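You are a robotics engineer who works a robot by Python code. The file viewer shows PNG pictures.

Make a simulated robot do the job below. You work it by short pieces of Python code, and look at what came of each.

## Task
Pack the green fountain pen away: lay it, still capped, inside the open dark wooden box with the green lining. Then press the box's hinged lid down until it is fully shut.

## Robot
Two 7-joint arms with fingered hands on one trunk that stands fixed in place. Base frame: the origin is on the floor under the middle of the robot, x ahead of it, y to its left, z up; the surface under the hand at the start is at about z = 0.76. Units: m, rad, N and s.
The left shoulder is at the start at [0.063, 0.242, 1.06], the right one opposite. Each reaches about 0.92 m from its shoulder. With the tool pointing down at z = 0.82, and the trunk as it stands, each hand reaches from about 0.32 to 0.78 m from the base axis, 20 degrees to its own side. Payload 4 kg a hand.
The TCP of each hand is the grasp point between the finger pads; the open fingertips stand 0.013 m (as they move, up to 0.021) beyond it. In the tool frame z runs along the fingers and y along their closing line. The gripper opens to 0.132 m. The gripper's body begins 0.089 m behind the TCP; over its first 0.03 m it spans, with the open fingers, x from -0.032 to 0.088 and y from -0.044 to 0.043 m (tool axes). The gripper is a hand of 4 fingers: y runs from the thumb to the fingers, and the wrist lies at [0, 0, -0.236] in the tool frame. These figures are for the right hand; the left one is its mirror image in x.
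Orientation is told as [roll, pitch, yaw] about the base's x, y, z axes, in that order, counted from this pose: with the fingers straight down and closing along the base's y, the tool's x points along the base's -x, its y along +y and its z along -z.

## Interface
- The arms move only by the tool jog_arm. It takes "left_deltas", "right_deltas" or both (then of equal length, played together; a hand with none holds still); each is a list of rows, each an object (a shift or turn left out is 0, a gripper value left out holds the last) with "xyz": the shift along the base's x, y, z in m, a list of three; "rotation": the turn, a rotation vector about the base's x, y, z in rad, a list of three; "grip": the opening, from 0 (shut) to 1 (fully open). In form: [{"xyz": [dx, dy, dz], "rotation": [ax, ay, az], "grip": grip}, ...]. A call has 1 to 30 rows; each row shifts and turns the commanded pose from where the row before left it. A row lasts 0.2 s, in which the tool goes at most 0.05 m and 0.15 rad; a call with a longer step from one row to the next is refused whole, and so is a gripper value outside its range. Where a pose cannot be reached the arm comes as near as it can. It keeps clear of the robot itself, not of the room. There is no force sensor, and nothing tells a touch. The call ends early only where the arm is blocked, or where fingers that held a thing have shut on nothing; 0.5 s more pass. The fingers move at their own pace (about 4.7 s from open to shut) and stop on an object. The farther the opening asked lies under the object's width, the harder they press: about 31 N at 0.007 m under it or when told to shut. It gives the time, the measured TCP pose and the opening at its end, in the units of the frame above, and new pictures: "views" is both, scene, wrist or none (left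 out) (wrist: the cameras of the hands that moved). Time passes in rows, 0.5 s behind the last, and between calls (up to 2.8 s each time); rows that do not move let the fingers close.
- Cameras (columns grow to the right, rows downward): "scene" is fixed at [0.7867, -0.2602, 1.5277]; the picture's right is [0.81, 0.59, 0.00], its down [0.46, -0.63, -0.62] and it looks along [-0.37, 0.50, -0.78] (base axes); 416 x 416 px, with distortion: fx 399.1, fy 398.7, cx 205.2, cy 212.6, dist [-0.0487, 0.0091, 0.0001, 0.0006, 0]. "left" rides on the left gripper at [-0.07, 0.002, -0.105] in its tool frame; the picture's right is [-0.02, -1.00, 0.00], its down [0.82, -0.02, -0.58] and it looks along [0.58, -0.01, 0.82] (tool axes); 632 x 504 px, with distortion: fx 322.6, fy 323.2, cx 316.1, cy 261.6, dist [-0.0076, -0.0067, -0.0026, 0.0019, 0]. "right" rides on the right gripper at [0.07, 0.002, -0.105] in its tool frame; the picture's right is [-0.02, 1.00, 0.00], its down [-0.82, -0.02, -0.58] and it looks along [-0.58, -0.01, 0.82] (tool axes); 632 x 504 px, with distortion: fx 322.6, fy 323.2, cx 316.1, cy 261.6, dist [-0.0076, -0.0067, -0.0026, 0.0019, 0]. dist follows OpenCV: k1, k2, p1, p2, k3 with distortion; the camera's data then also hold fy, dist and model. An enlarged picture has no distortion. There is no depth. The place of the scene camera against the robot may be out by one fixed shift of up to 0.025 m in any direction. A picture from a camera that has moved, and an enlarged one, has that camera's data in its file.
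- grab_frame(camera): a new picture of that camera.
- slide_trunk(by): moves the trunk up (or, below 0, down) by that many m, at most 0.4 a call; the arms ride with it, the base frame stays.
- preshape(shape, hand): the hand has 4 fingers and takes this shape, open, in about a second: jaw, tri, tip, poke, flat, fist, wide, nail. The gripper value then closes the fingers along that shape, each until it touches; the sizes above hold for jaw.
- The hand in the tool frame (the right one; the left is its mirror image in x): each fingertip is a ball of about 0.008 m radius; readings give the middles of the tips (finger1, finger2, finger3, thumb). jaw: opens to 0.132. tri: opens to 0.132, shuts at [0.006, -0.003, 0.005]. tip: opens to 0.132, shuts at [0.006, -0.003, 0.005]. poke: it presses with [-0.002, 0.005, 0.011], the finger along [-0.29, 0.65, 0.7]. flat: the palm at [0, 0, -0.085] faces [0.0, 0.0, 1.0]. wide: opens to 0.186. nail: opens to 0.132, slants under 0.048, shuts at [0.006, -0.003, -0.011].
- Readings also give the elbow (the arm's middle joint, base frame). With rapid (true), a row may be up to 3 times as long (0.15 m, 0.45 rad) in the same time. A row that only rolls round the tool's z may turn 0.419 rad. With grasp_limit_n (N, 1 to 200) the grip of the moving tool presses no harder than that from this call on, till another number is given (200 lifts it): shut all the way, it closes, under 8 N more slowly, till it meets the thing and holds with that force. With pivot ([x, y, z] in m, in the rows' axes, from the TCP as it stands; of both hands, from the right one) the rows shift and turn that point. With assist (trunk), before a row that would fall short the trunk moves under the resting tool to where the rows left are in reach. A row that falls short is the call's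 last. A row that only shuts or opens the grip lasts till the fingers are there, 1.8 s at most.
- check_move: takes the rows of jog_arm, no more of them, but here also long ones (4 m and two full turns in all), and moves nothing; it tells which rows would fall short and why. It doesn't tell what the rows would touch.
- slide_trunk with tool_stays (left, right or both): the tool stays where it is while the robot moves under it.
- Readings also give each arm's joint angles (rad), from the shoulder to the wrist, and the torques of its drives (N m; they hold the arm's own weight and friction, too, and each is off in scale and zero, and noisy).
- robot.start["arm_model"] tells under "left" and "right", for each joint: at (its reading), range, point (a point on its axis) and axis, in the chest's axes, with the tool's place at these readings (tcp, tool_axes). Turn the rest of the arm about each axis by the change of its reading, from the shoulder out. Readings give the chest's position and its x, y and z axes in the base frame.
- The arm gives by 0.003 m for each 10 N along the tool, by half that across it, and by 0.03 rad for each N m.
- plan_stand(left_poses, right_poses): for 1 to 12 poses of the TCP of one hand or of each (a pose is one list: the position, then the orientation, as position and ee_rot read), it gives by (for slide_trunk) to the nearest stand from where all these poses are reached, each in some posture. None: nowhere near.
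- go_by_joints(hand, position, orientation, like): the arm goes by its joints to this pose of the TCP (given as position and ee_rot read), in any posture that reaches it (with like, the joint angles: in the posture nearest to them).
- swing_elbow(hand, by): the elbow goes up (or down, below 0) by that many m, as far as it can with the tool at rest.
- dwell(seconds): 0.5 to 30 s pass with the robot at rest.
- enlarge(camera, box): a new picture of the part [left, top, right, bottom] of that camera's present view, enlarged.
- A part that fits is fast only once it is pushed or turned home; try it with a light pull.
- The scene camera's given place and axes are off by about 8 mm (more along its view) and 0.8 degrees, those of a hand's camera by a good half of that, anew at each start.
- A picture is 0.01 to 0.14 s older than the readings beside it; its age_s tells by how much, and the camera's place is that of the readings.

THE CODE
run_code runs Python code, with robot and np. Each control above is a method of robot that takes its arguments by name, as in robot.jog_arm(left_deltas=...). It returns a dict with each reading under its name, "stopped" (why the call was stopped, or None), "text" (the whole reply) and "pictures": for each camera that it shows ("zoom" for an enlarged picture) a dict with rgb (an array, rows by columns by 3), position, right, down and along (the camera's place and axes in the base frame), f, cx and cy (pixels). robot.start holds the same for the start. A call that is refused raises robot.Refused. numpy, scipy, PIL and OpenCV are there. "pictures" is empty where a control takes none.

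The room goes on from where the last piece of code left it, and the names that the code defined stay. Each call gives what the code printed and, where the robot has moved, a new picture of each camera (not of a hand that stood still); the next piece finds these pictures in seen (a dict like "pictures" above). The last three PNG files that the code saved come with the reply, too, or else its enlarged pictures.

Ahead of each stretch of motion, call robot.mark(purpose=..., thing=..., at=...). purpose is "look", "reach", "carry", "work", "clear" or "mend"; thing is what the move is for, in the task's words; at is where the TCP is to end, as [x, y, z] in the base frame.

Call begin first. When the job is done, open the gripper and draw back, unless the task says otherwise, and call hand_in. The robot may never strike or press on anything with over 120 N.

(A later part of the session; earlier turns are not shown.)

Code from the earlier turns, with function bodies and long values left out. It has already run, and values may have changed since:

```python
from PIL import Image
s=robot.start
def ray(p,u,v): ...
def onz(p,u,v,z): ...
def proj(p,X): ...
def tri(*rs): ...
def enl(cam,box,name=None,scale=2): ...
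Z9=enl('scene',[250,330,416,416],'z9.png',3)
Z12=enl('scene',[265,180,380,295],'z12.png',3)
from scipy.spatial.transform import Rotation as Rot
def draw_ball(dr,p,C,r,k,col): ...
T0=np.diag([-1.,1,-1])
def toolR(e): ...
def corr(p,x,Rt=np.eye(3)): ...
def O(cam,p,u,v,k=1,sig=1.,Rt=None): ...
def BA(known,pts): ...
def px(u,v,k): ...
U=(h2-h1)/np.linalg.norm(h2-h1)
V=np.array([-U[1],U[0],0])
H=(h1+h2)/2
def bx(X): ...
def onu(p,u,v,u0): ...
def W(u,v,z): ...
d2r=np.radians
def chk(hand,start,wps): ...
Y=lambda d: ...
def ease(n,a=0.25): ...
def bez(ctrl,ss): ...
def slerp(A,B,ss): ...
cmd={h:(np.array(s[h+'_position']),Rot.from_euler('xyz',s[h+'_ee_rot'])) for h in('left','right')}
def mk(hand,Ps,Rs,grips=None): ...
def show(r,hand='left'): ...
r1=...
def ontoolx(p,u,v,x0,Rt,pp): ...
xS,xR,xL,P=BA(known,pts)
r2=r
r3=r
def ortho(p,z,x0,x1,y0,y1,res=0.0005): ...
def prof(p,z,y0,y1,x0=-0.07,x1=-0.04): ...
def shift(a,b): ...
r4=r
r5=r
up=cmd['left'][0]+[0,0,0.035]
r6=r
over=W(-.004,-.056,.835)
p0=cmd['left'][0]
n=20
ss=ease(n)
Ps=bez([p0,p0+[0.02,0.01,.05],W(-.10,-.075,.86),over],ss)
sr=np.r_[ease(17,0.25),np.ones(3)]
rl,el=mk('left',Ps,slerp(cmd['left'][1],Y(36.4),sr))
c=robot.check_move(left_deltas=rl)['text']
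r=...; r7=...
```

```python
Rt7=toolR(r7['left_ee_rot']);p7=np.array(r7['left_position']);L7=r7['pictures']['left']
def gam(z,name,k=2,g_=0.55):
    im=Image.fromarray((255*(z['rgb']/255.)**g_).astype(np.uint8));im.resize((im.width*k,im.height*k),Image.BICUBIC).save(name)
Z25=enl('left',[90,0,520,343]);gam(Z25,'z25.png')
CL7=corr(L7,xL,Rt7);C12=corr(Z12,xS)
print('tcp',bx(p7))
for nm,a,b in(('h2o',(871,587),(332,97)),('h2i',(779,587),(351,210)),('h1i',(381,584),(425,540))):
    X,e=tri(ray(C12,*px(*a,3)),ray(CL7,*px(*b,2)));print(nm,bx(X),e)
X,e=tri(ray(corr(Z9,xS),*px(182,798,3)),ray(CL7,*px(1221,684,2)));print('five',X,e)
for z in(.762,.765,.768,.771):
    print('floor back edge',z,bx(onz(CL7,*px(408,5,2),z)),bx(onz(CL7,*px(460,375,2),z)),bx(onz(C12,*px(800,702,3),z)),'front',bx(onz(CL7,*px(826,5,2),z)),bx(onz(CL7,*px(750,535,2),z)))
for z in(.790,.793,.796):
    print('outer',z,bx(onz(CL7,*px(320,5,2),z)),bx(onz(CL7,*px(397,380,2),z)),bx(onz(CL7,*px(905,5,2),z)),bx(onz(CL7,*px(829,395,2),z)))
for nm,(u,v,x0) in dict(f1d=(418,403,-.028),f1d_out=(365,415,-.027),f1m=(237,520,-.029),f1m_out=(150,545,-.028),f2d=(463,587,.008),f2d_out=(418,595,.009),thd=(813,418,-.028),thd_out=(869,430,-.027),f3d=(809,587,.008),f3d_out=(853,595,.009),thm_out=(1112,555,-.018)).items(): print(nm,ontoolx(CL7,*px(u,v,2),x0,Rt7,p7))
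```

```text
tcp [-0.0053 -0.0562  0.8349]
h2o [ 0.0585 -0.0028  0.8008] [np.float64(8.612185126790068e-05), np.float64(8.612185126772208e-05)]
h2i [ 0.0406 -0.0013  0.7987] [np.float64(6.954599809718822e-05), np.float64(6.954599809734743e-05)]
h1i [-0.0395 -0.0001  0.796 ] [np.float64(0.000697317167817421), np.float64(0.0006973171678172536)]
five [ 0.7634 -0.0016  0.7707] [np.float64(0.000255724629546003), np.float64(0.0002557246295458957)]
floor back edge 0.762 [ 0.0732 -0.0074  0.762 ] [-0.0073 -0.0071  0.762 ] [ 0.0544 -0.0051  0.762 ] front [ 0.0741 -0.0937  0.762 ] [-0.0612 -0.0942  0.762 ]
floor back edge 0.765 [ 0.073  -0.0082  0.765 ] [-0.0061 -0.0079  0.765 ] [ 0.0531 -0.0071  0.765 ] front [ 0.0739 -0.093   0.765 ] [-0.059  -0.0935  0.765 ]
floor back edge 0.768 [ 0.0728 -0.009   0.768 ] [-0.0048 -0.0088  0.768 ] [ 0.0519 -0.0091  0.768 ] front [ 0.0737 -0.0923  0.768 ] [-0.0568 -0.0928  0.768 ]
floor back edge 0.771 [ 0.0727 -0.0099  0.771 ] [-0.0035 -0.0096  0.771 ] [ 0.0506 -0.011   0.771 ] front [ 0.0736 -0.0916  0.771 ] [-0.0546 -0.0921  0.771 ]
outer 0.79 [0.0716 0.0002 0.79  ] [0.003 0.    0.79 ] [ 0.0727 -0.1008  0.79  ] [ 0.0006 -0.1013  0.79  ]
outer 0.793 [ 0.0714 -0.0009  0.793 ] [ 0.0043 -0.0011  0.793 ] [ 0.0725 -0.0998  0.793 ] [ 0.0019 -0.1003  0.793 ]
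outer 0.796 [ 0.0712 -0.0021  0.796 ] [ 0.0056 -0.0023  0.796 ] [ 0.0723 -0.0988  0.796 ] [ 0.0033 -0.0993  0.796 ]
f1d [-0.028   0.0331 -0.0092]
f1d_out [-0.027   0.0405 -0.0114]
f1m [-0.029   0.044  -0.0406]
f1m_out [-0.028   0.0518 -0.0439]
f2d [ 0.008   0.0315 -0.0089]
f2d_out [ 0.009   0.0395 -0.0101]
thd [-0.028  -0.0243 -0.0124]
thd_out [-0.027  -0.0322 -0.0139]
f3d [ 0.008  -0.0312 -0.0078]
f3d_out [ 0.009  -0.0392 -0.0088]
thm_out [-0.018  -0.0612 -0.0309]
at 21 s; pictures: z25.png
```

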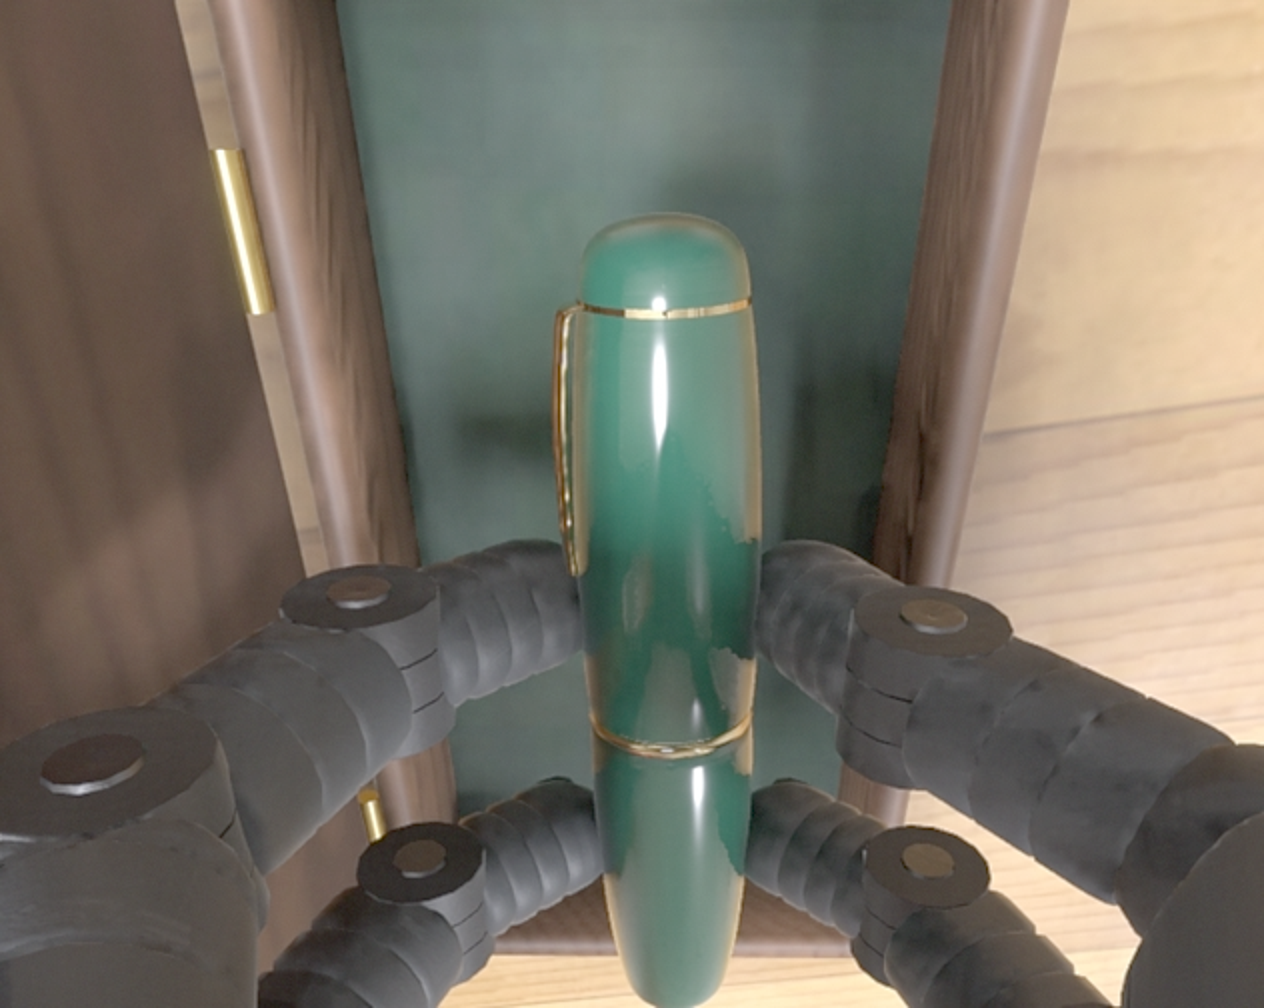

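```python
off=np.mean([toolR(q['left_ee_rot']).T@(q['pictures']['left']['position']-np.array(q['left_position'])) for q in(s,r1,r2,r3,r4,r5,r6,r7)],0);print(off)
def LC(pic,q):
    Rt=toolR(q['left_ee_rot']);p=dict(pic);p['position']=np.array(q['left_position'])+Rt@off
    return corr(p,xL,Rt)
c7=LC(L7,r7)
vm=(bx(onz(c7,*px(397,380,2),.793))[1]+bx(onz(c7,*px(829,395,2),.793))[1])/2
vm2=(bx(onz(c7,*px(408,5,2),.766))[1]+bx(onz(c7,*px(826,5,2),.766))[1])/2
print(vm,vm2,bx(p7),bx(cmd['left'][0]))
dv=(vm+vm2)/2-0.0003-bx(p7)[1]
p0=cmd['left'][0];tg=p0+V*dv;tg[2]=0.7845
n=8;ss=ease(n,0.45)
rl,el=mk('left',bez([p0,[tg[0],tg[1],.825],[tg[0],tg[1],.815],[tg[0],tg[1],.80],tg],ss),[cmd['left'][1]]*n)
r=robot.jog_arm(left_deltas=rl,views='both');cmd['left']=el;show(r);r8=r;print(bx(np.array(r['left_position'])))
gam(r['pictures']['left'],'l8.png')
Z26=enl('scene',[265,180,380,295],'z26.png',3)
```

```text
[-0.0699  0.0022 -0.1041]
-0.05009339969989759 -0.04998733287016372 [-0.0053 -0.0562  0.8349] [-0.004 -0.056  0.835]
left 8 max step 0.00948292069424124 0.0
t 22.5 stopped None
left_position [0.7235, 0.2534, 0.7862]
left_ee_rot [0.005, -0.005, 0.632]
left_gripper_width 0.0152
left_shape jaw
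left_fingertips [[-0.0179, 0.0172, 0.0046], [0.0181, 0.0175, 0.0049], [0.0184, -0.0151, 0.0052], [-0.0183, -0.0148, 0.0064]]
left_joint angles [1.784, 0.333, -1.885, 0.698, -1.319, 1.415, -0.6]
left_joint torques [30.17, -1.62, 4.57, -2.25, -0.15, -0.04, 0.18]
left_elbow [0.4043, 0.3266, 1.0678]
chest position [0.044, 0.0007, 1.0616]
[-0.0035 -0.0496  0.7862]
at 23 s; pictures: scene, left, l8.png, z26.png
```

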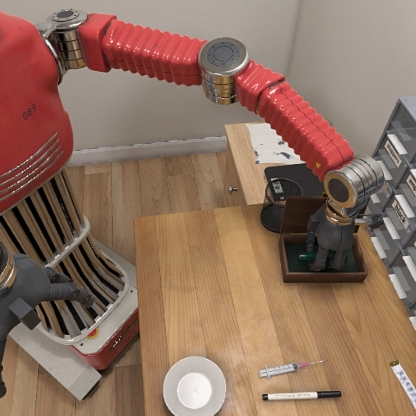

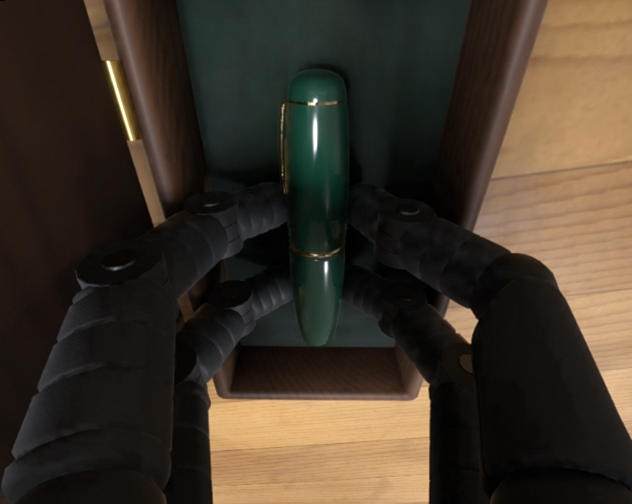

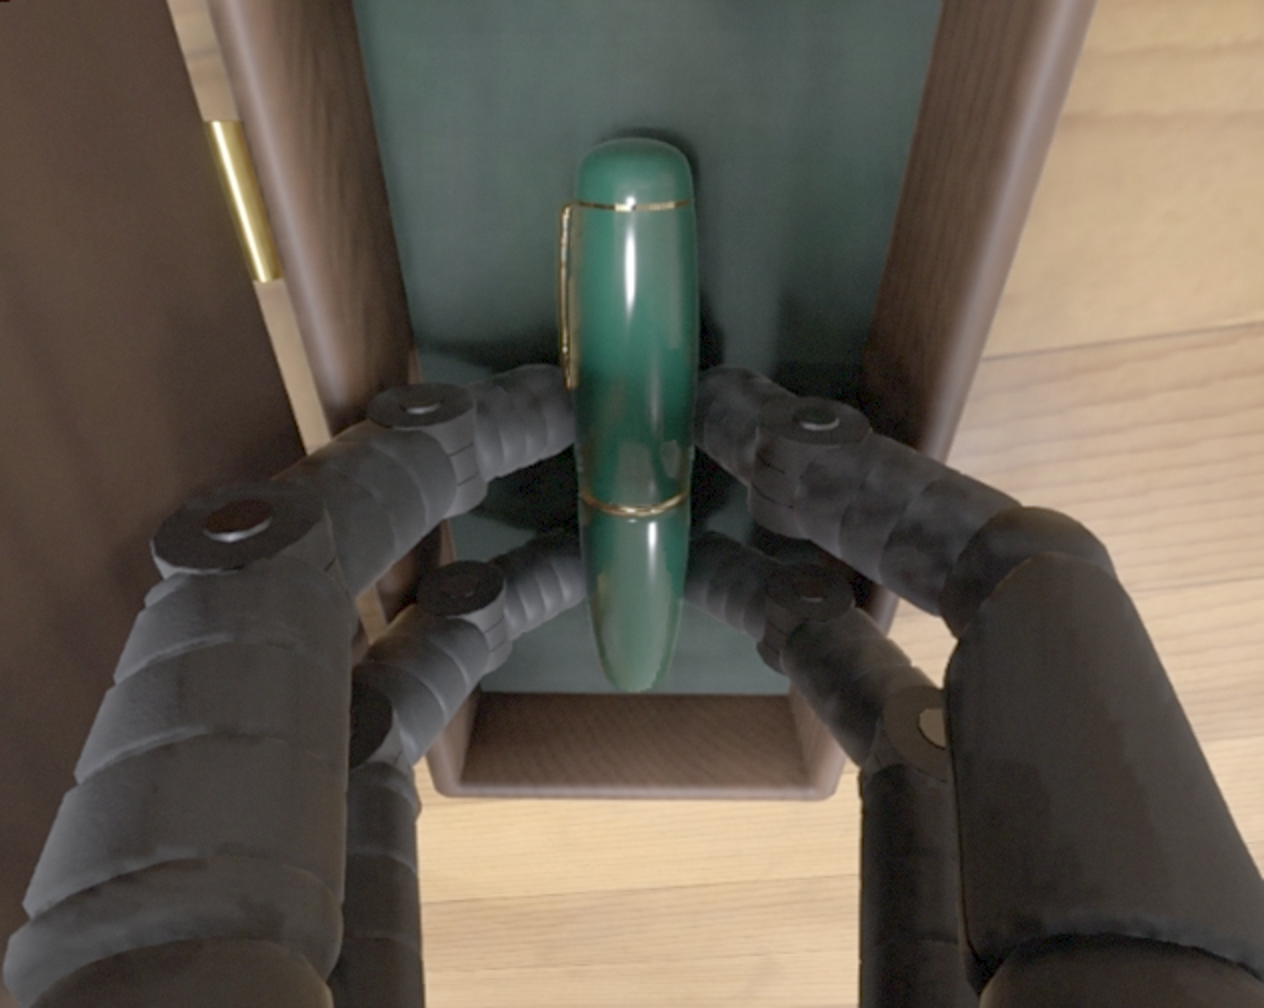

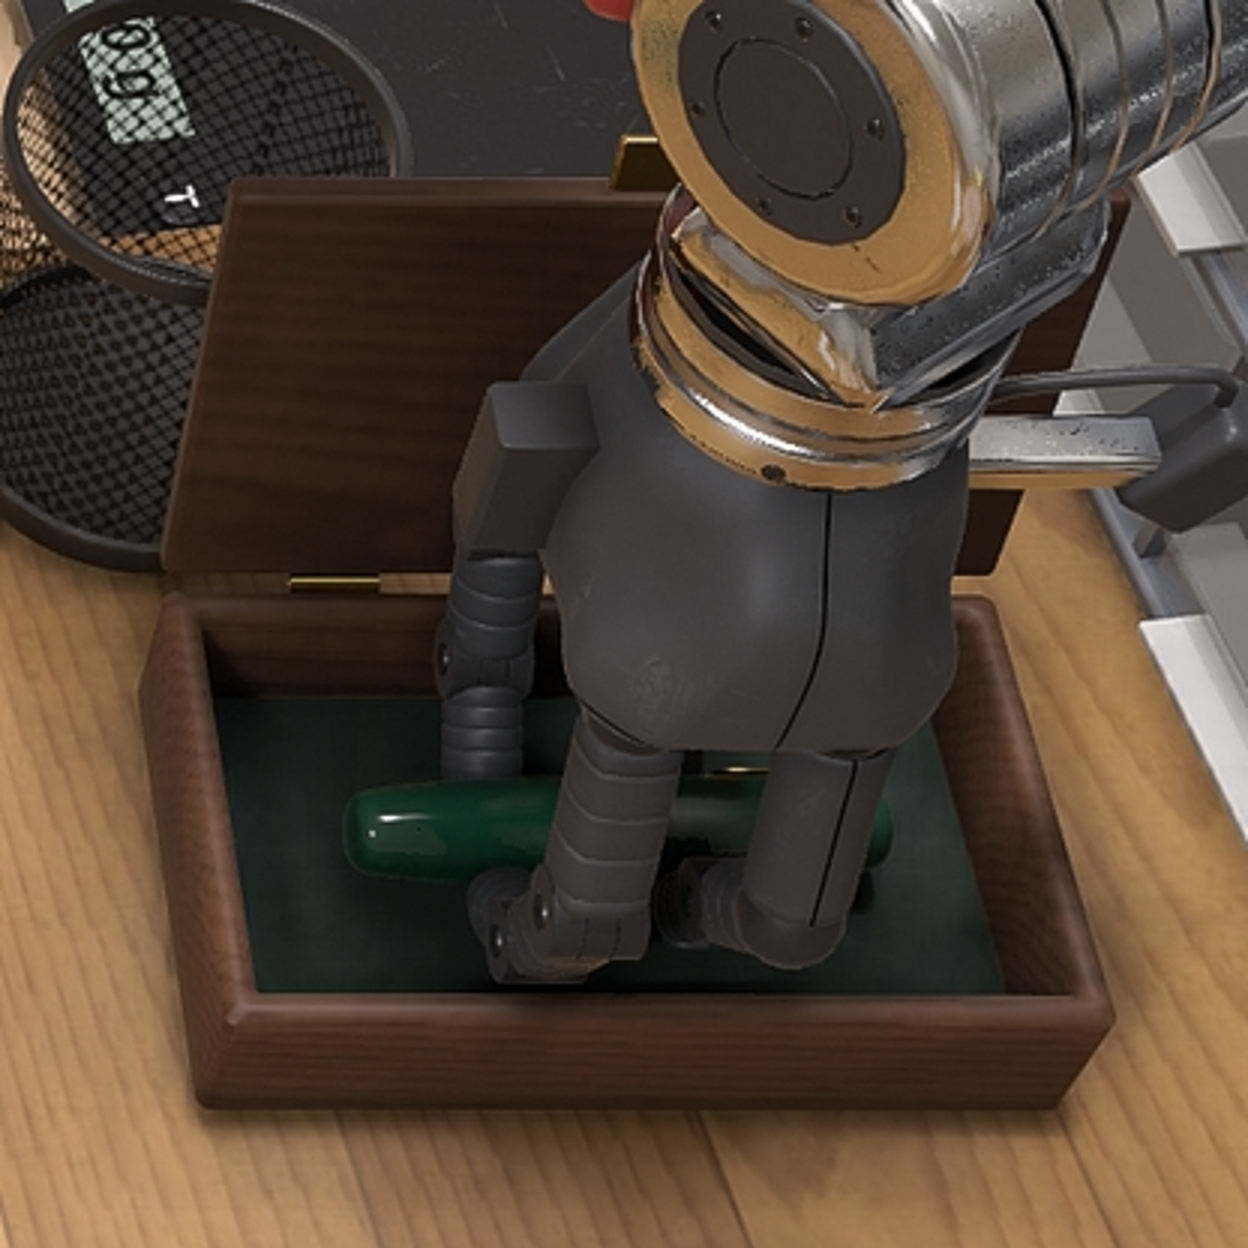

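```python
c8=LC(r8['pictures']['left'],r8);p8=np.array(r8['left_position'])
for z in(.762,.764,.766,.768):
    a=[bx(onz(c7,*px(u,v,2),z))[1] for u,v in((408,5),(826,5))];b=[bx(onz(c8,*px(u,v,2),z))[1] for u,v in((353,5),(941,5))]
    e=[bx(onz(c8,*px(u,v,2),z)) for u,v in((479,692),(789,695))]
    print(z,a[0]-a[1],b[0]-b[1],np.mean(b),e)
for z in(.790,.793,.796):
    a=[bx(onz(c7,*px(u,v,2),z))[1] for u,v in((320,5),(905,5))];b=[bx(onz(c8,*px(u,v,2),z))[1] for u,v in((208,5),(1095,5))]
    print(z,a[0]-a[1],b[0]-b[1],np.mean(b))
for a,b in(((332,97),(222,121)),((351,210),(266,280))):
    X,e=tri(ray(c7,*px(*a,2)),ray(c8,*px(*b,2)));print(bx(X),e)
```

```text
0.762 0.08711216809233742 0.08792325237549929 -0.049253049741345 [array([-0.0811, -0.005 ,  0.762 ]), array([-0.0813, -0.094 ,  0.762 ])]
0.764 0.08609532004592187 0.08649105236034833 -0.04922053080701847 [array([-0.0787, -0.0057,  0.764 ]), array([-0.0789, -0.0933,  0.764 ])]
0.766 0.08507847199950629 0.08505885234519756 -0.049188011872691936 [array([-0.0763, -0.0064,  0.766 ]), array([-0.0765, -0.0925,  0.766 ])]
0.768 0.08406162395309066 0.0836266523300466 -0.04915549293836541 [array([-0.0739, -0.0071,  0.768 ]), array([-0.0742, -0.0918,  0.768 ])]
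0.79 0.10214046859952913 0.10280497144397784 -0.04926969825454434
0.793 0.10000270894823098 0.0995509867204287 -0.04920598283587149
0.796 0.09786494929693275 0.09629700199687966 -0.049142267417198626
[ 0.0592 -0.0012  0.7999] [np.float64(0.0008500949949445469), np.float64(0.0008500949949443453)]
[0.0398 0.0033 0.7917] [np.float64(0.0009075557340643074), np.float64(0.0009075557340643129)]
at 23 s; pictures: none, as the robot has not moved
```

```python
p0=cmd['left'][0];tg=p0-V*0.0007+[0,0,-0.0045]
rl,el=mk('left',bez([p0,tg],ease(2,0.4)),[cmd['left'][1]]*2)
r=robot.jog_arm(left_deltas=rl);cmd['left']=el;show(r)
robot.mark(purpose='clear',thing='green fountain pen',at=[float(a) for a in tg+[0,0,.07]])
r=robot.jog_arm(left_deltas=[{'grip':0.19}],views='both');show(r);r9=r
gam(r['pictures']['left'],'l9.png')
Z27=enl('scene',[265,180,380,295],'z27.png',3)
```

```text
left 2 max step 0.0022786646627528115 0.0
t 23.2 stopped None
left_position [0.7233, 0.2527, 0.7821]
left_ee_rot [0.004, -0.006, 0.63]
left_gripper_width 0.0152
left_shape jaw
left_fingertips [[-0.0179, 0.0172, 0.0046], [0.0181, 0.0175, 0.0049], [0.0184, -0.0151, 0.0052], [-0.0183, -0.0148, 0.0064]]
left_joint angles [1.778, 0.33, -1.885, 0.691, -1.319, 1.41, -0.604]
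left_joint torques [27.9, -0.98, 4.12, -2.63, -0.29, -0.06, 0.15]
left_elbow [0.407, 0.3264, 1.0629]
chest position [0.0452, -0.0013, 1.0611]
t 24.7 stopped None
left_position [0.7244, 0.2506, 0.7822]
left_ee_rot [0.003, -0.006, 0.63]
left_gripper_width 0.0232
left_shape jaw
left_fingertips [[-0.0181, 0.018, 0.0038], [0.0175, 0.0181, 0.0037], [0.0179, -0.0137, 0.0023], [-0.0182, -0.0198, 0.0065]]
left_joint angles [1.777, 0.328, -1.883, 0.689, -1.318, 1.41, -0.606]
left_joint torques [28.1, -0.18, 3.58, -1.83, -0.36, 0.36, 0.21]
left_elbow [0.407, 0.3264, 1.0629]
chest position [0.0455, -0.0012, 1.061]
at 25 s; pictures: scene, left, l9.png, z27.png
```

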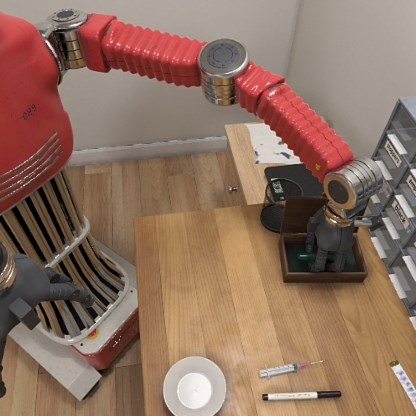

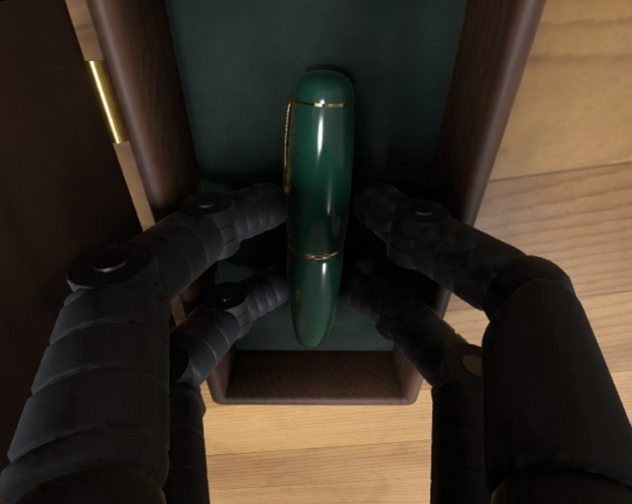

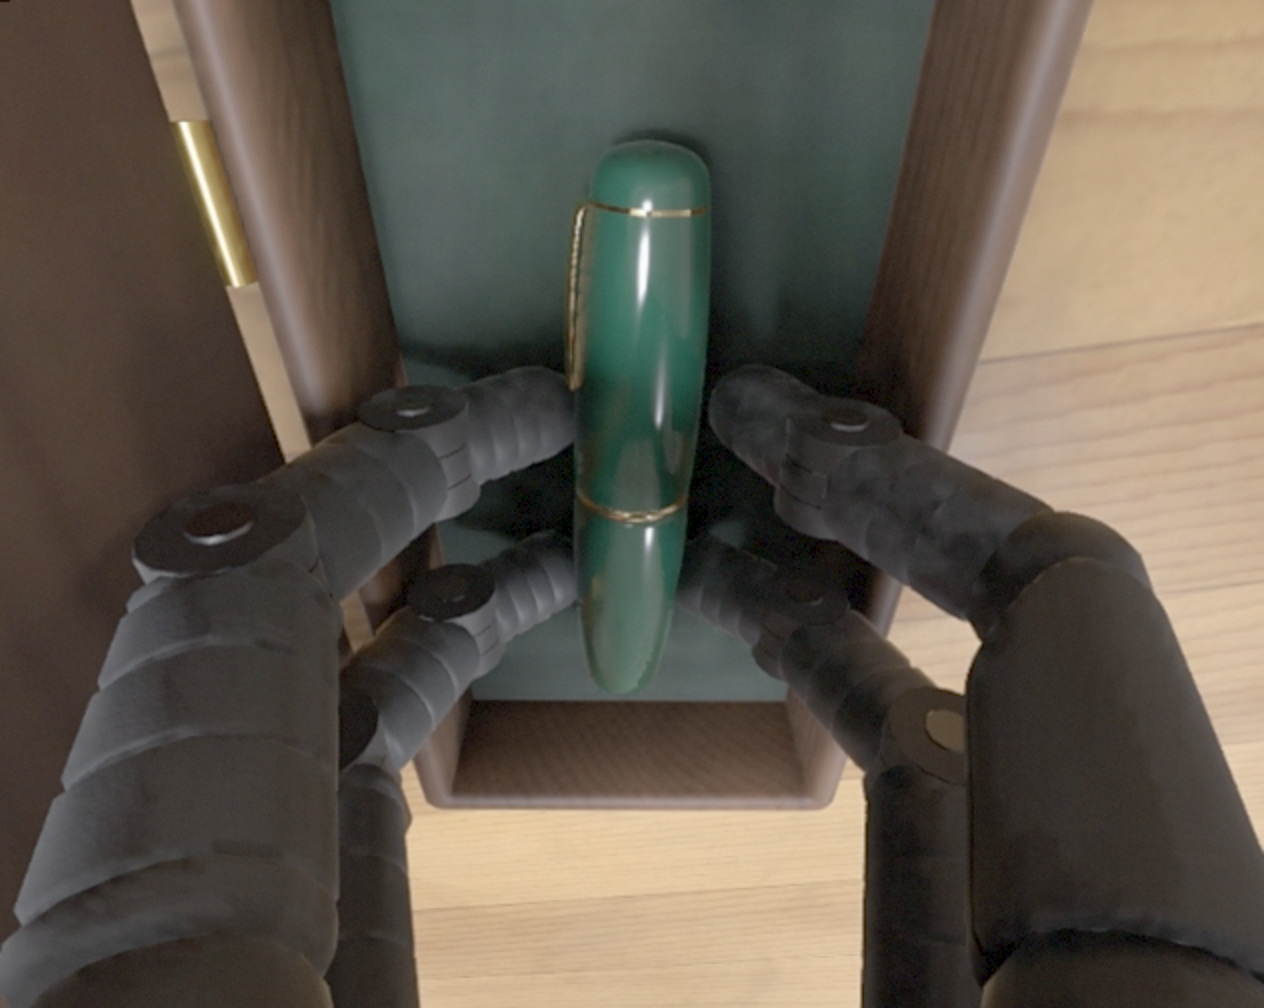

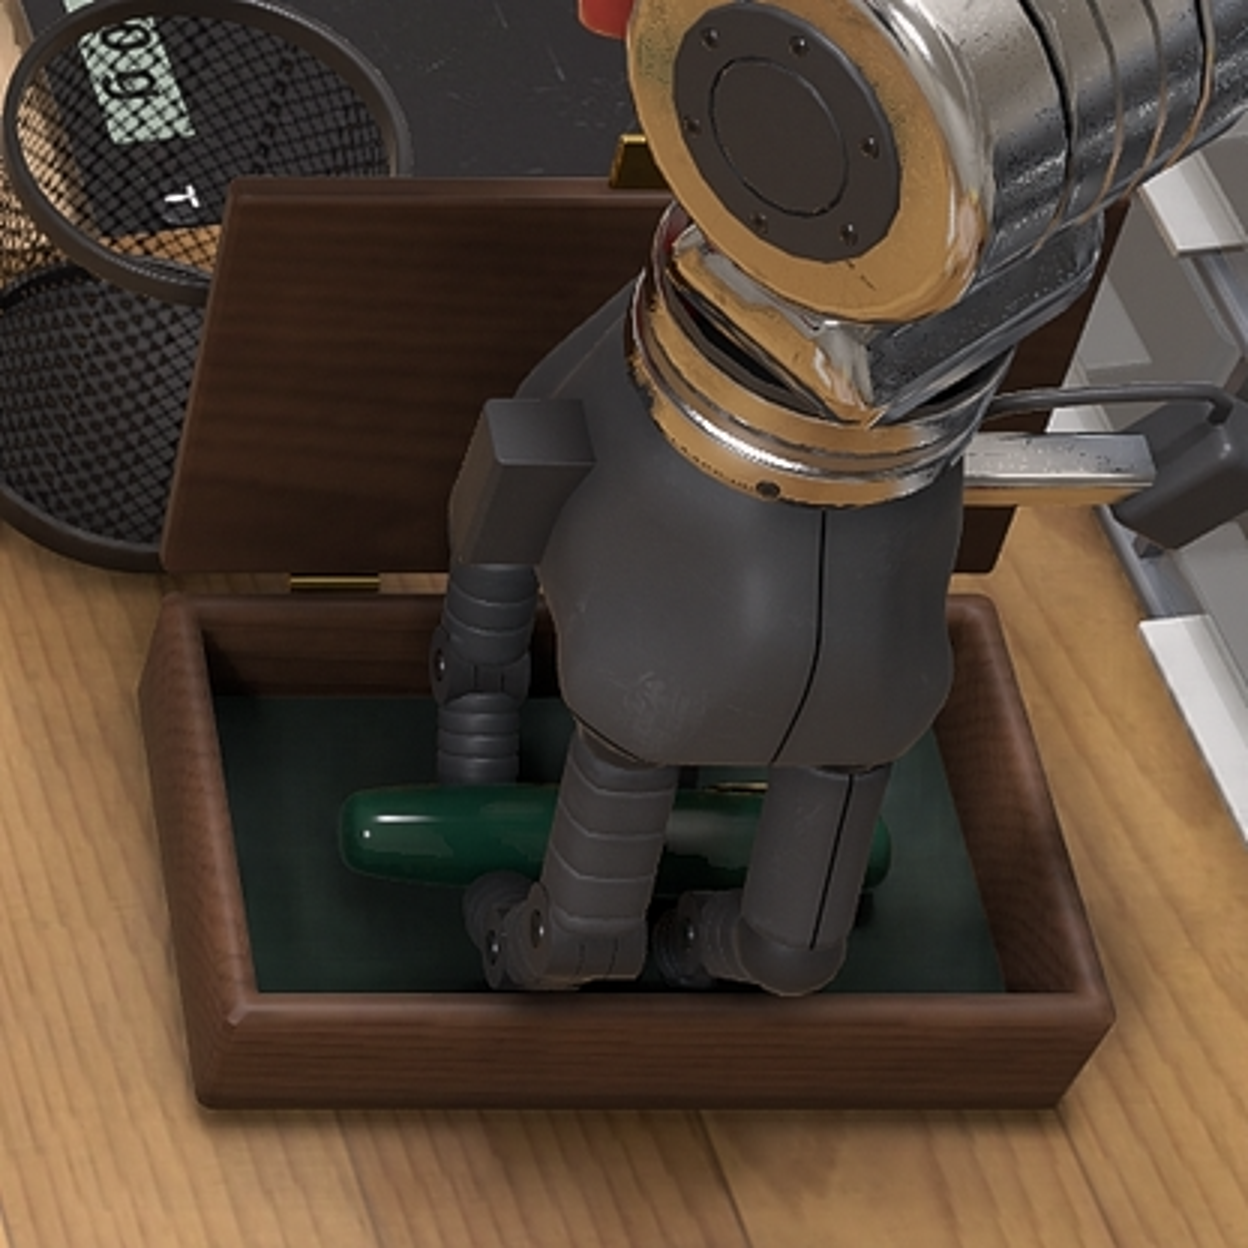

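```python
p0=cmd['left'][0];tg=p0+[0,0,0.011]
rl,el=mk('left',bez([p0,tg],ease(6,0.2)),[cmd['left'][1]]*6)
r=robot.jog_arm(left_deltas=rl,views='both');cmd['left']=el;show(r);r10=r
gam(r['pictures']['left'],'l10.png')
Z28=enl('scene',[265,180,380,295],'z28.png',3)
```

```text
left 6 max step 0.0021451337049260832 0.0
t 26.5 stopped None
left_position [0.7225, 0.2517, 0.7944]
left_ee_rot [0.0, -0.002, 0.632]
left_gripper_width 0.0289
left_shape jaw
left_fingertips [[-0.0175, 0.0289, 0.0062], [0.0179, 0.0263, 0.006], [0.0191, -0.0263, 0.005], [-0.0182, -0.0198, 0.0065]]
left_joint angles [1.792, 0.332, -1.878, 0.691, -1.314, 1.429, -0.606]
left_joint torques [26.49, -1.96, 4.13, -1.22, 0.47, -0.86, 0.26]
left_elbow [0.4036, 0.3308, 1.0699]
chest position [0.0449, -0.0011, 1.0611]
at 27 s; pictures: scene, left, l10.png, z28.png
```

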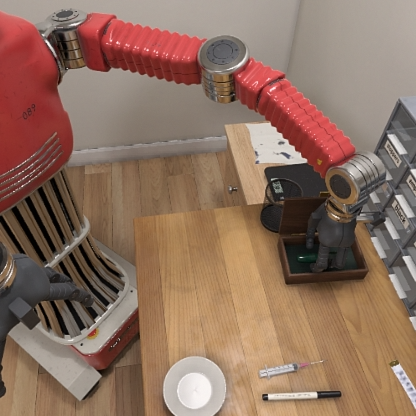

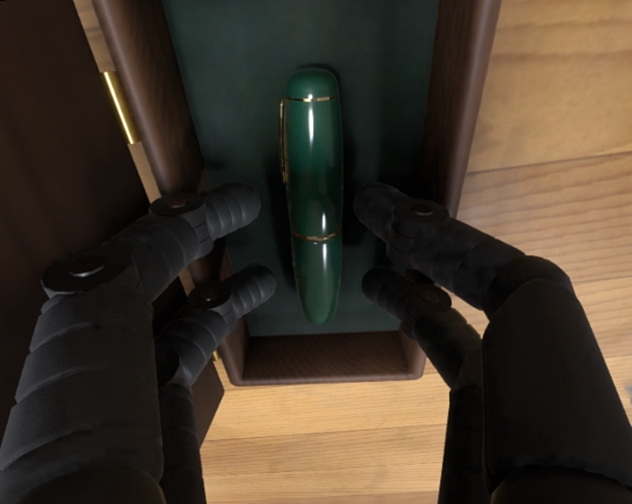

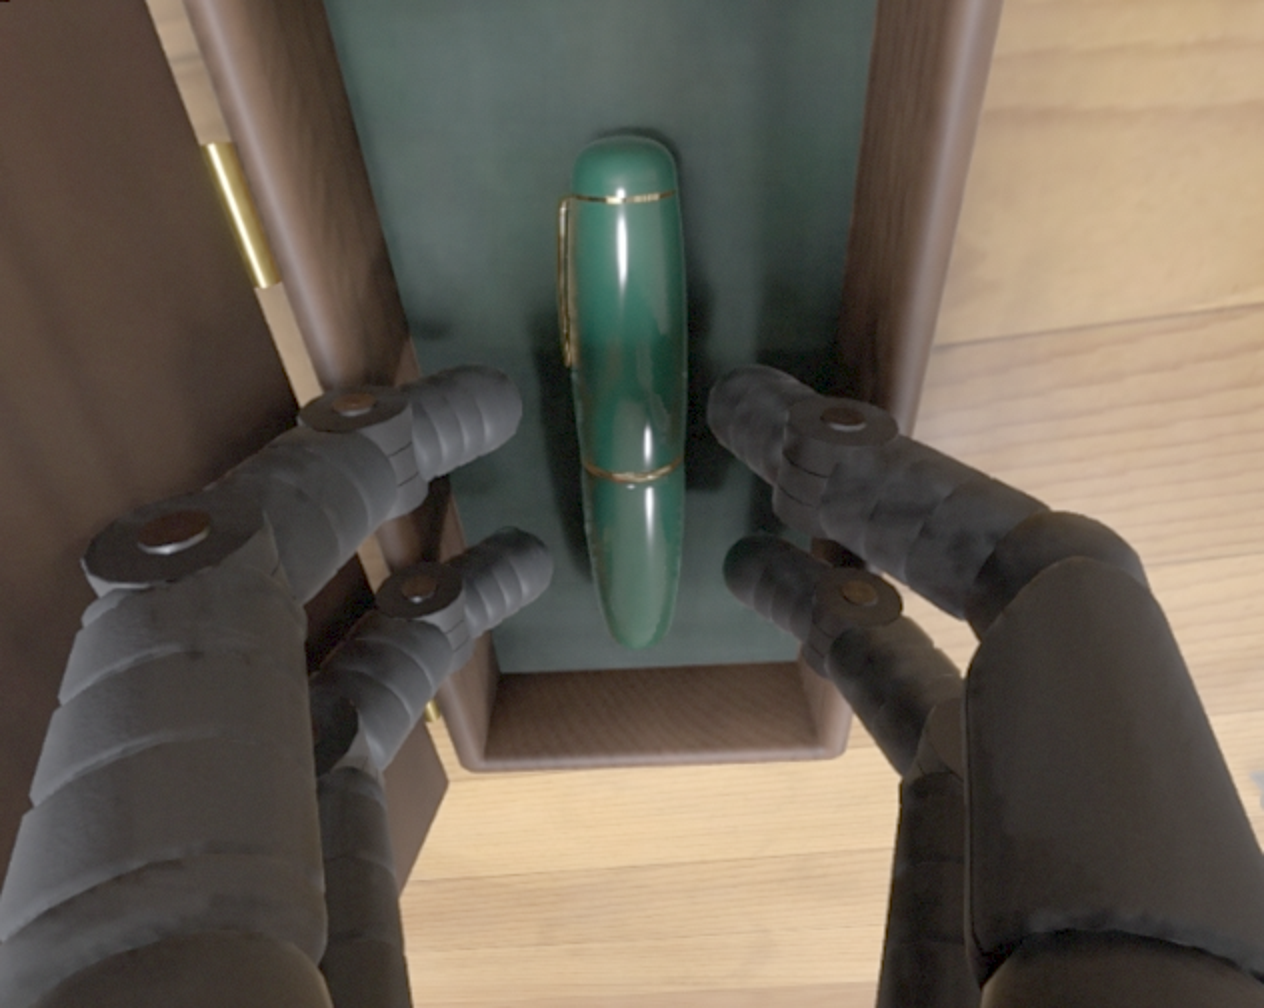

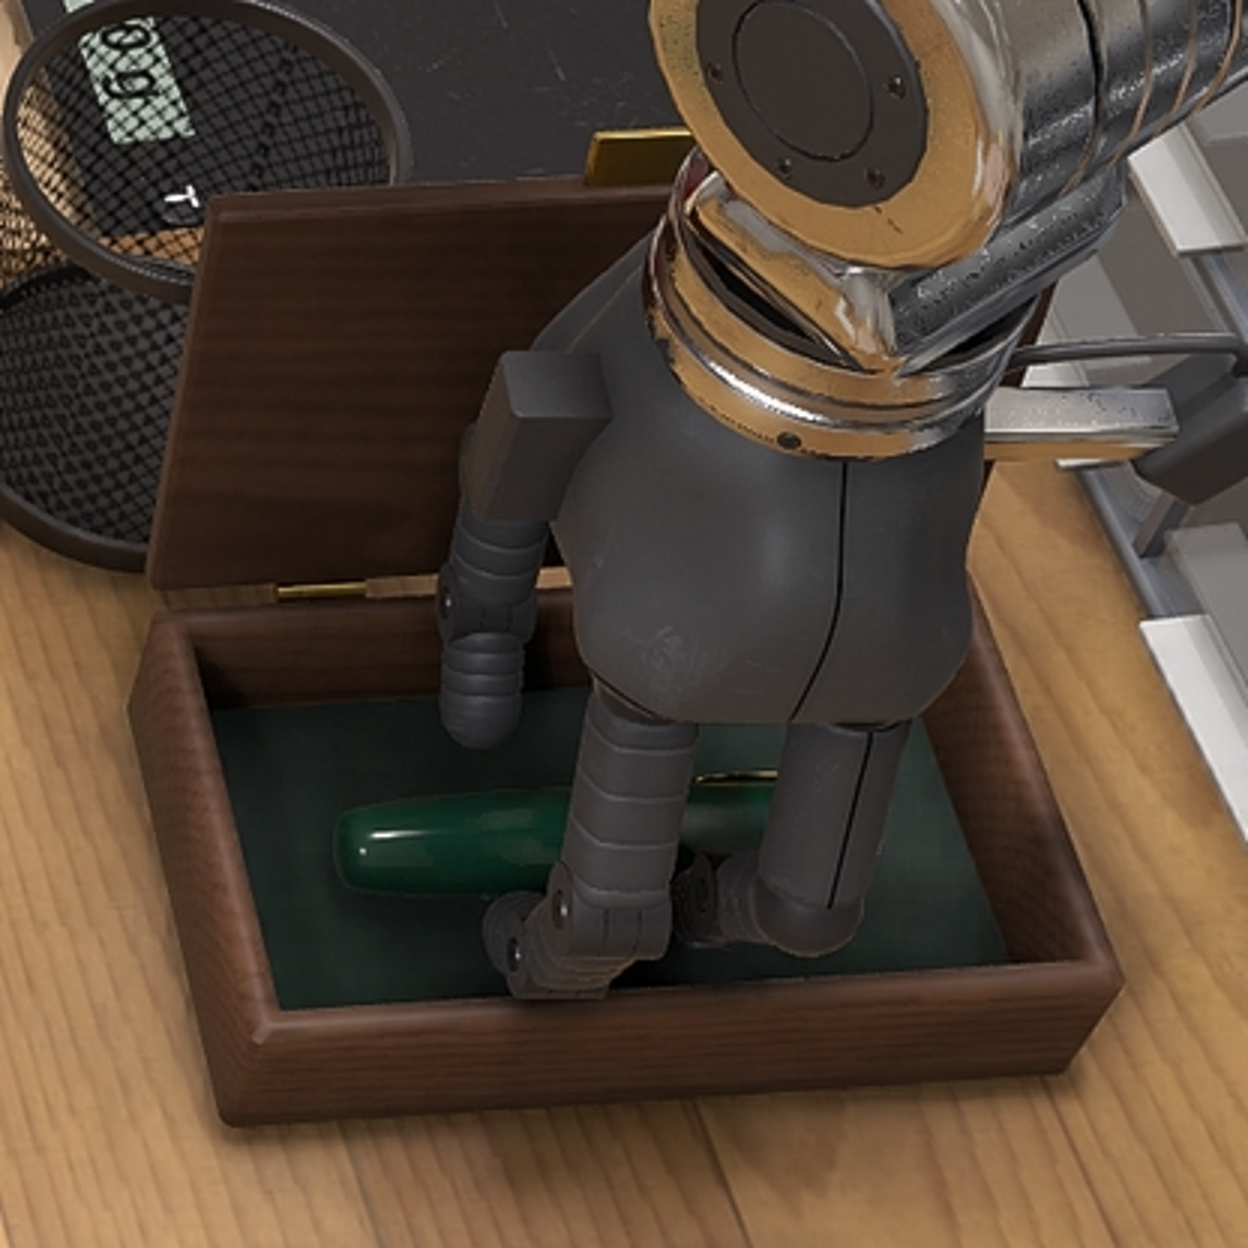

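```python
C28=corr(Z28,xS);C12=corr(Z12,xS)
pairs=[((290,584),(277,593),.7985),((197,1108),(222,1126),.763),((1058,1112),(1066,1072),.763),((257,994),(278,1009),.797),((1076,998),(1083,959),.797),((202,630),(192,645),.795),((232,180),(211,197),.895),((622,140),(595,134),.907)]
A=np.array([onz(C12,*px(*a,3),z)[:2] for a,b,z in pairs]);B=np.array([onz(C28,*px(*b,3),z)[:2] for a,b,z in pairs])
a0,b0=A.mean(0),B.mean(0);th=np.arctan2(np.sum((A-a0)[:,0]*(B-b0)[:,1]-(A-a0)[:,1]*(B-b0)[:,0]),np.sum((A-a0)*(B-b0)))
R2=np.array([[np.cos(th),-np.sin(th)],[np.sin(th),np.cos(th)]]);print(np.degrees(th),b0-a0,np.abs((A-a0)@R2.T+b0-B).max())
H0,U0,V0=H.copy(),U.copy(),V.copy()
H=np.r_[R2@(H0[:2]-a0)+b0,0.7945];U=np.r_[R2@U0[:2],0];V=np.r_[R2@V0[:2],0];yb=np.degrees(np.arctan2(U[1],U[0]))
print(H,yb,bx(cmd['left'][0]))
def HR(tilt,yaw=None): return Rot.from_rotvec(-U*d2r(tilt))*Y(yb if yaw is None else yaw)
print('fingers dir',HR(20).apply([0,0,-1])@V)
# hand outline (tool y, tool z, r), shut
def chain(w=0):
    J=[(0.008+w,0.005,.0085),(0.0245+.85*w,-.009,.010),(0.041+.5*w,-.041,.012),(0.03,-.085,.016),(0.03,-.13,.016)];o=[]
    for a,b in zip(J[:-1],J[1:]):
        for t in np.linspace(0,1,12): o.append(np.array(a)*(1-t)+np.array(b)*t)
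    o=np.array(o);return np.r_[o,o*[-1,1,1]]
def hand2d(p,Q,w=0):
    c=chain(w);X=p+(Q.as_matrix()@T0@np.c_[np.zeros(len(c)),c[:,0],c[:,1]].T).T
    return np.c_[(X-H)@V,X[:,2]-H[2],c[:,2]]
def lid_gap(hh,ang,tab=True):
    a=d2r(ang);e=np.array([-np.cos(a),np.sin(a)]);n_=np.array([np.sin(a),np.cos(a)])
    l=hh[:,:2]@e;t=hh[:,:2]@n_
    def rect(l0,l1,t0,t1): return np.hypot(np.maximum(0,np.maximum(l0-l,l-l1)),np.maximum(0,np.maximum(t0-t,t-t1)))-hh[:,2]
    d=rect(.002,.0995,0,.007)
    if tab:d=np.minimum(d,rect(.0995,.112,.002,.005))
    return d.min(),int(d.argmin())
print('lid now',bx(onu(C28,*px(215,217,3),-.0843)),bx(onu(C28,*px(595,134,3),-.014)))
from scipy.interpolate import CubicSpline
def spl(wp,ss):
    wp=np.array(wp,float);t=np.r_[0,np.cumsum(np.linalg.norm(np.diff(wp[:,:3],axis=0),axis=1))];t/=t[-1]
    return CubicSpline(t,wp,bc_type='natural')(ss)
b=bx(cmd['left'][0])
wp=[[*b,0],[b[0],b[1]-.001,.812,0],[-.005,-.05,.85,2],[-.008,-.039,.90,8],[-.01,-.012,.932,14],[-.01,.027,.94,20],[-.01,.057,.92,24],[-.01,.058,.884,25]]
n=19;q=spl(wp,ease(n,0.25))
Ps_over=[W(*a[:3]) for a in q];Rs_over=[HR(a[3],36.4+(yb-36.4)*a[3]/25) for a in q]
for i,(p,Q) in enumerate(zip(Ps_over,Rs_over)):
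    w=max(0,0.02-0.0025*max(0,i-3));cam=p+Q.as_matrix()@T0@[-.088,0,-.105]
    print(q[i],lid_gap(hand2d(p,Q,w),101),'cam u0,v0',round((cam-H0)@U0,3),round((cam-H0)@V0,3))
```

```text
4.220266305620555 [-0.0001  0.0002] 0.0003762837289910115
[0.6929 0.2952 0.7945] 40.590629708889146 [-0.0046 -0.0529  0.791 ]
fingers dir -0.3420201433256687
lid now [-0.0843  0.0188  0.8957] [-0.014   0.0231  0.9093]
[-0.0046 -0.0531  0.7938 -0.0206] (np.float64(-0.002131543753502406), 23) cam u0,v0 0.084 -0.051
[-0.0046 -0.0536  0.8019 -0.0594] (np.float64(-3.689623421931042e-05), 23) cam u0,v0 0.084 -0.052
[-0.0046 -0.0538  0.8143  0.0405] (np.float64(0.002463560992600396), 23) cam u0,v0 0.084 -0.052
[-0.0047 -0.0527  0.8297  0.5922] (np.float64(0.003799985969241349), 23) cam u0,v0 0.084 -0.049
[-0.0049 -0.0505  0.8465  1.7081] (np.float64(0.005109828380045287), 23) cam u0,v0 0.083 -0.045
[-0.0056 -0.0482  0.8635  3.3086] (np.float64(0.007027724943581854), 23) cam u0,v0 0.082 -0.039
[-0.0066 -0.0453  0.8803  5.2782] (np.float64(0.009847875910188004), 22) cam u0,v0 0.081 -0.032
[-0.0077 -0.0405  0.8965  7.4895] (np.float64(0.013567683845866884), 18) cam u0,v0 0.079 -0.023
[-0.0088 -0.0325  0.9117  9.8264] (np.float64(0.015940379721969378), 14) cam u0,v0 0.077 -0.01
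[-0.0097 -0.0214  0.9248 12.2613] (np.float64(0.017664713006827044), 11) cam u0,v0 0.075 0.006
[-0.0101 -0.0073  0.9347 14.8078] (np.float64(0.021098306873757678), 6) cam u0,v0 0.073 0.025
[-0.0101  0.009   0.9402 17.4154] (np.float64(0.02156019695932094), 0) cam u0,v0 0.072 0.046
[-0.01    0.0265  0.9401 19.9287] (np.float64(0.02129579214662797), 0) cam u0,v0 0.07 0.069
[-0.01    0.0434  0.9338 22.1594] (np.float64(0.02120932228197078), 48) cam u0,v0 0.068 0.09
[-0.01    0.0557  0.9222 23.8092] (np.float64(0.018093916202459346), 48) cam u0,v0 0.067 0.106
[-0.01    0.0601  0.9082 24.6185] (np.float64(0.01460695711867545), 52) cam u0,v0 0.067 0.111
[-0.01    0.0597  0.8955 24.891 ] (np.float64(0.008173033073704762), 58) cam u0,v0 0.067 0.111
[-0.01    0.0585  0.887  24.9766] (np.float64(0.003927769769637169), 59) cam u0,v0 0.067 0.11
[-0.01   0.058  0.884 25.   ] (np.float64(0.003206290226939301), 61) cam u0,v0 0.067 0.11
at 27 s; pictures: none, as the robot has not moved
```

```python
wp=[[*b,0],[b[0],b[1]-.002,.812,0],[-.005,-.055,.85,2],[-.008,-.042,.90,8],[-.01,-.013,.932,14],[-.01,.027,.94,20],[-.01,.058,.92,24],[-.01,.061,.884,25]]
n=19;q=spl(wp,ease(n,0.25))
Ps_over=[W(*a[:3]) for a in q];Rs_over=[HR(a[3],36.4+(yb-36.4)*a[3]/25) for a in q]
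rl,el=mk('left',Ps_over,Rs_over,[0.16,0.16]+[0.0]*(n-2))
def arc_pose(ang,l=0.080,u=-0.01,extra=0.):
    tilt=8+17*np.clip(ang/101,0,1);Q=HR(tilt);a=d2r(ang);e=np.array([-np.cos(a),np.sin(a)]);n_=np.array([np.sin(a),np.cos(a)])
    o=Q.as_matrix()@T0@[0,-.008,.005]
    for t in np.arange(.06,0,-.0002):
        c=e*l+n_*t;p=W(u,c[0],H[2]+c[1])-o
        if lid_gap(hand2d(p,Q),ang)[0]<=0:break
    return p,Q,tilt
arc=[arc_pose(a) for a in(101,90,80,70,60,50,40,30,20,10,0)]
for p,Q,t in arc:print(bx(p),t)
st={'left_position':cmd['left'][0],'left_ee_rot':cmd['left'][1].as_euler('xyz')}
c=robot.check_move(left_deltas=chk('left',st,list(zip(Ps_over,Rs_over))+[(p,Q) for p,Q,t in arc]))['text'];print(c)
if c.startswith('every row'):
    robot.mark(purpose='reach',thing="box's hinged lid",at=[float(a) for a in Ps_over[-1]])
    r=robot.jog_arm(left_deltas=rl,views='both');cmd['left']=el;show(r);r11=r;print(bx(np.array(r['left_position'])))
    gam(r['pictures']['left'],'l11.png')
    Z29=enl('scene',[265,180,380,295],'z29.png',3)
```

```text
left 19 max step 0.018217733815109282 0.0456203356834275
[-0.01    0.056   0.8681] 25.0
[-0.01    0.0359  0.876 ] 23.14851485148515
[-0.01    0.0186  0.8791] 21.465346534653467
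[-0.01    0.001   0.8786] 19.78217821782178
[-0.01   -0.0158  0.8747] 18.099009900990097
[-0.01   -0.0305  0.8682] 16.415841584158414
[-0.01   -0.0424  0.8605] 14.732673267326733
[-0.01   -0.0527  0.8509] 13.049504950495049
[-0.01   -0.0611  0.8397] 11.366336633663366
[-0.01   -0.0674  0.8271] 9.683168316831683
[-0.01   -0.0714  0.8159] 8.0
every row is in reach
left fingertips at the last pose, as now bent (base frame): [[0.727, 0.267, 0.805], [0.702, 0.242, 0.806], [0.735, 0.202, 0.814], [0.759, 0.23, 0.812]]
t 30.8 stopped None
left_position [0.6465, 0.336, 0.8834]
left_ee_rot [-0.436, 0.001, 0.705]
left_gripper_width 0.0004
left_shape jaw
left_fingertips [[-0.0175, 0.0071, 0.0053], [0.0184, 0.007, 0.0043], [0.0183, -0.0062, 0.0043], [-0.0181, -0.0062, 0.0039]]
left_joint angles [1.925, 1.009, -1.747, 1.466, -1.281, 1.171, -0.457]
left_joint torques [23.25, -3.42, 8.19, -0.98, 0.33, -0.61, 0.11]
left_elbow [0.2764, 0.5222, 1.0994]
chest position [0.0425, 0.0003, 1.0639]
[-0.0087  0.0612  0.8834]
at 31 s; pictures: scene, left, l11.png, z29.png
```

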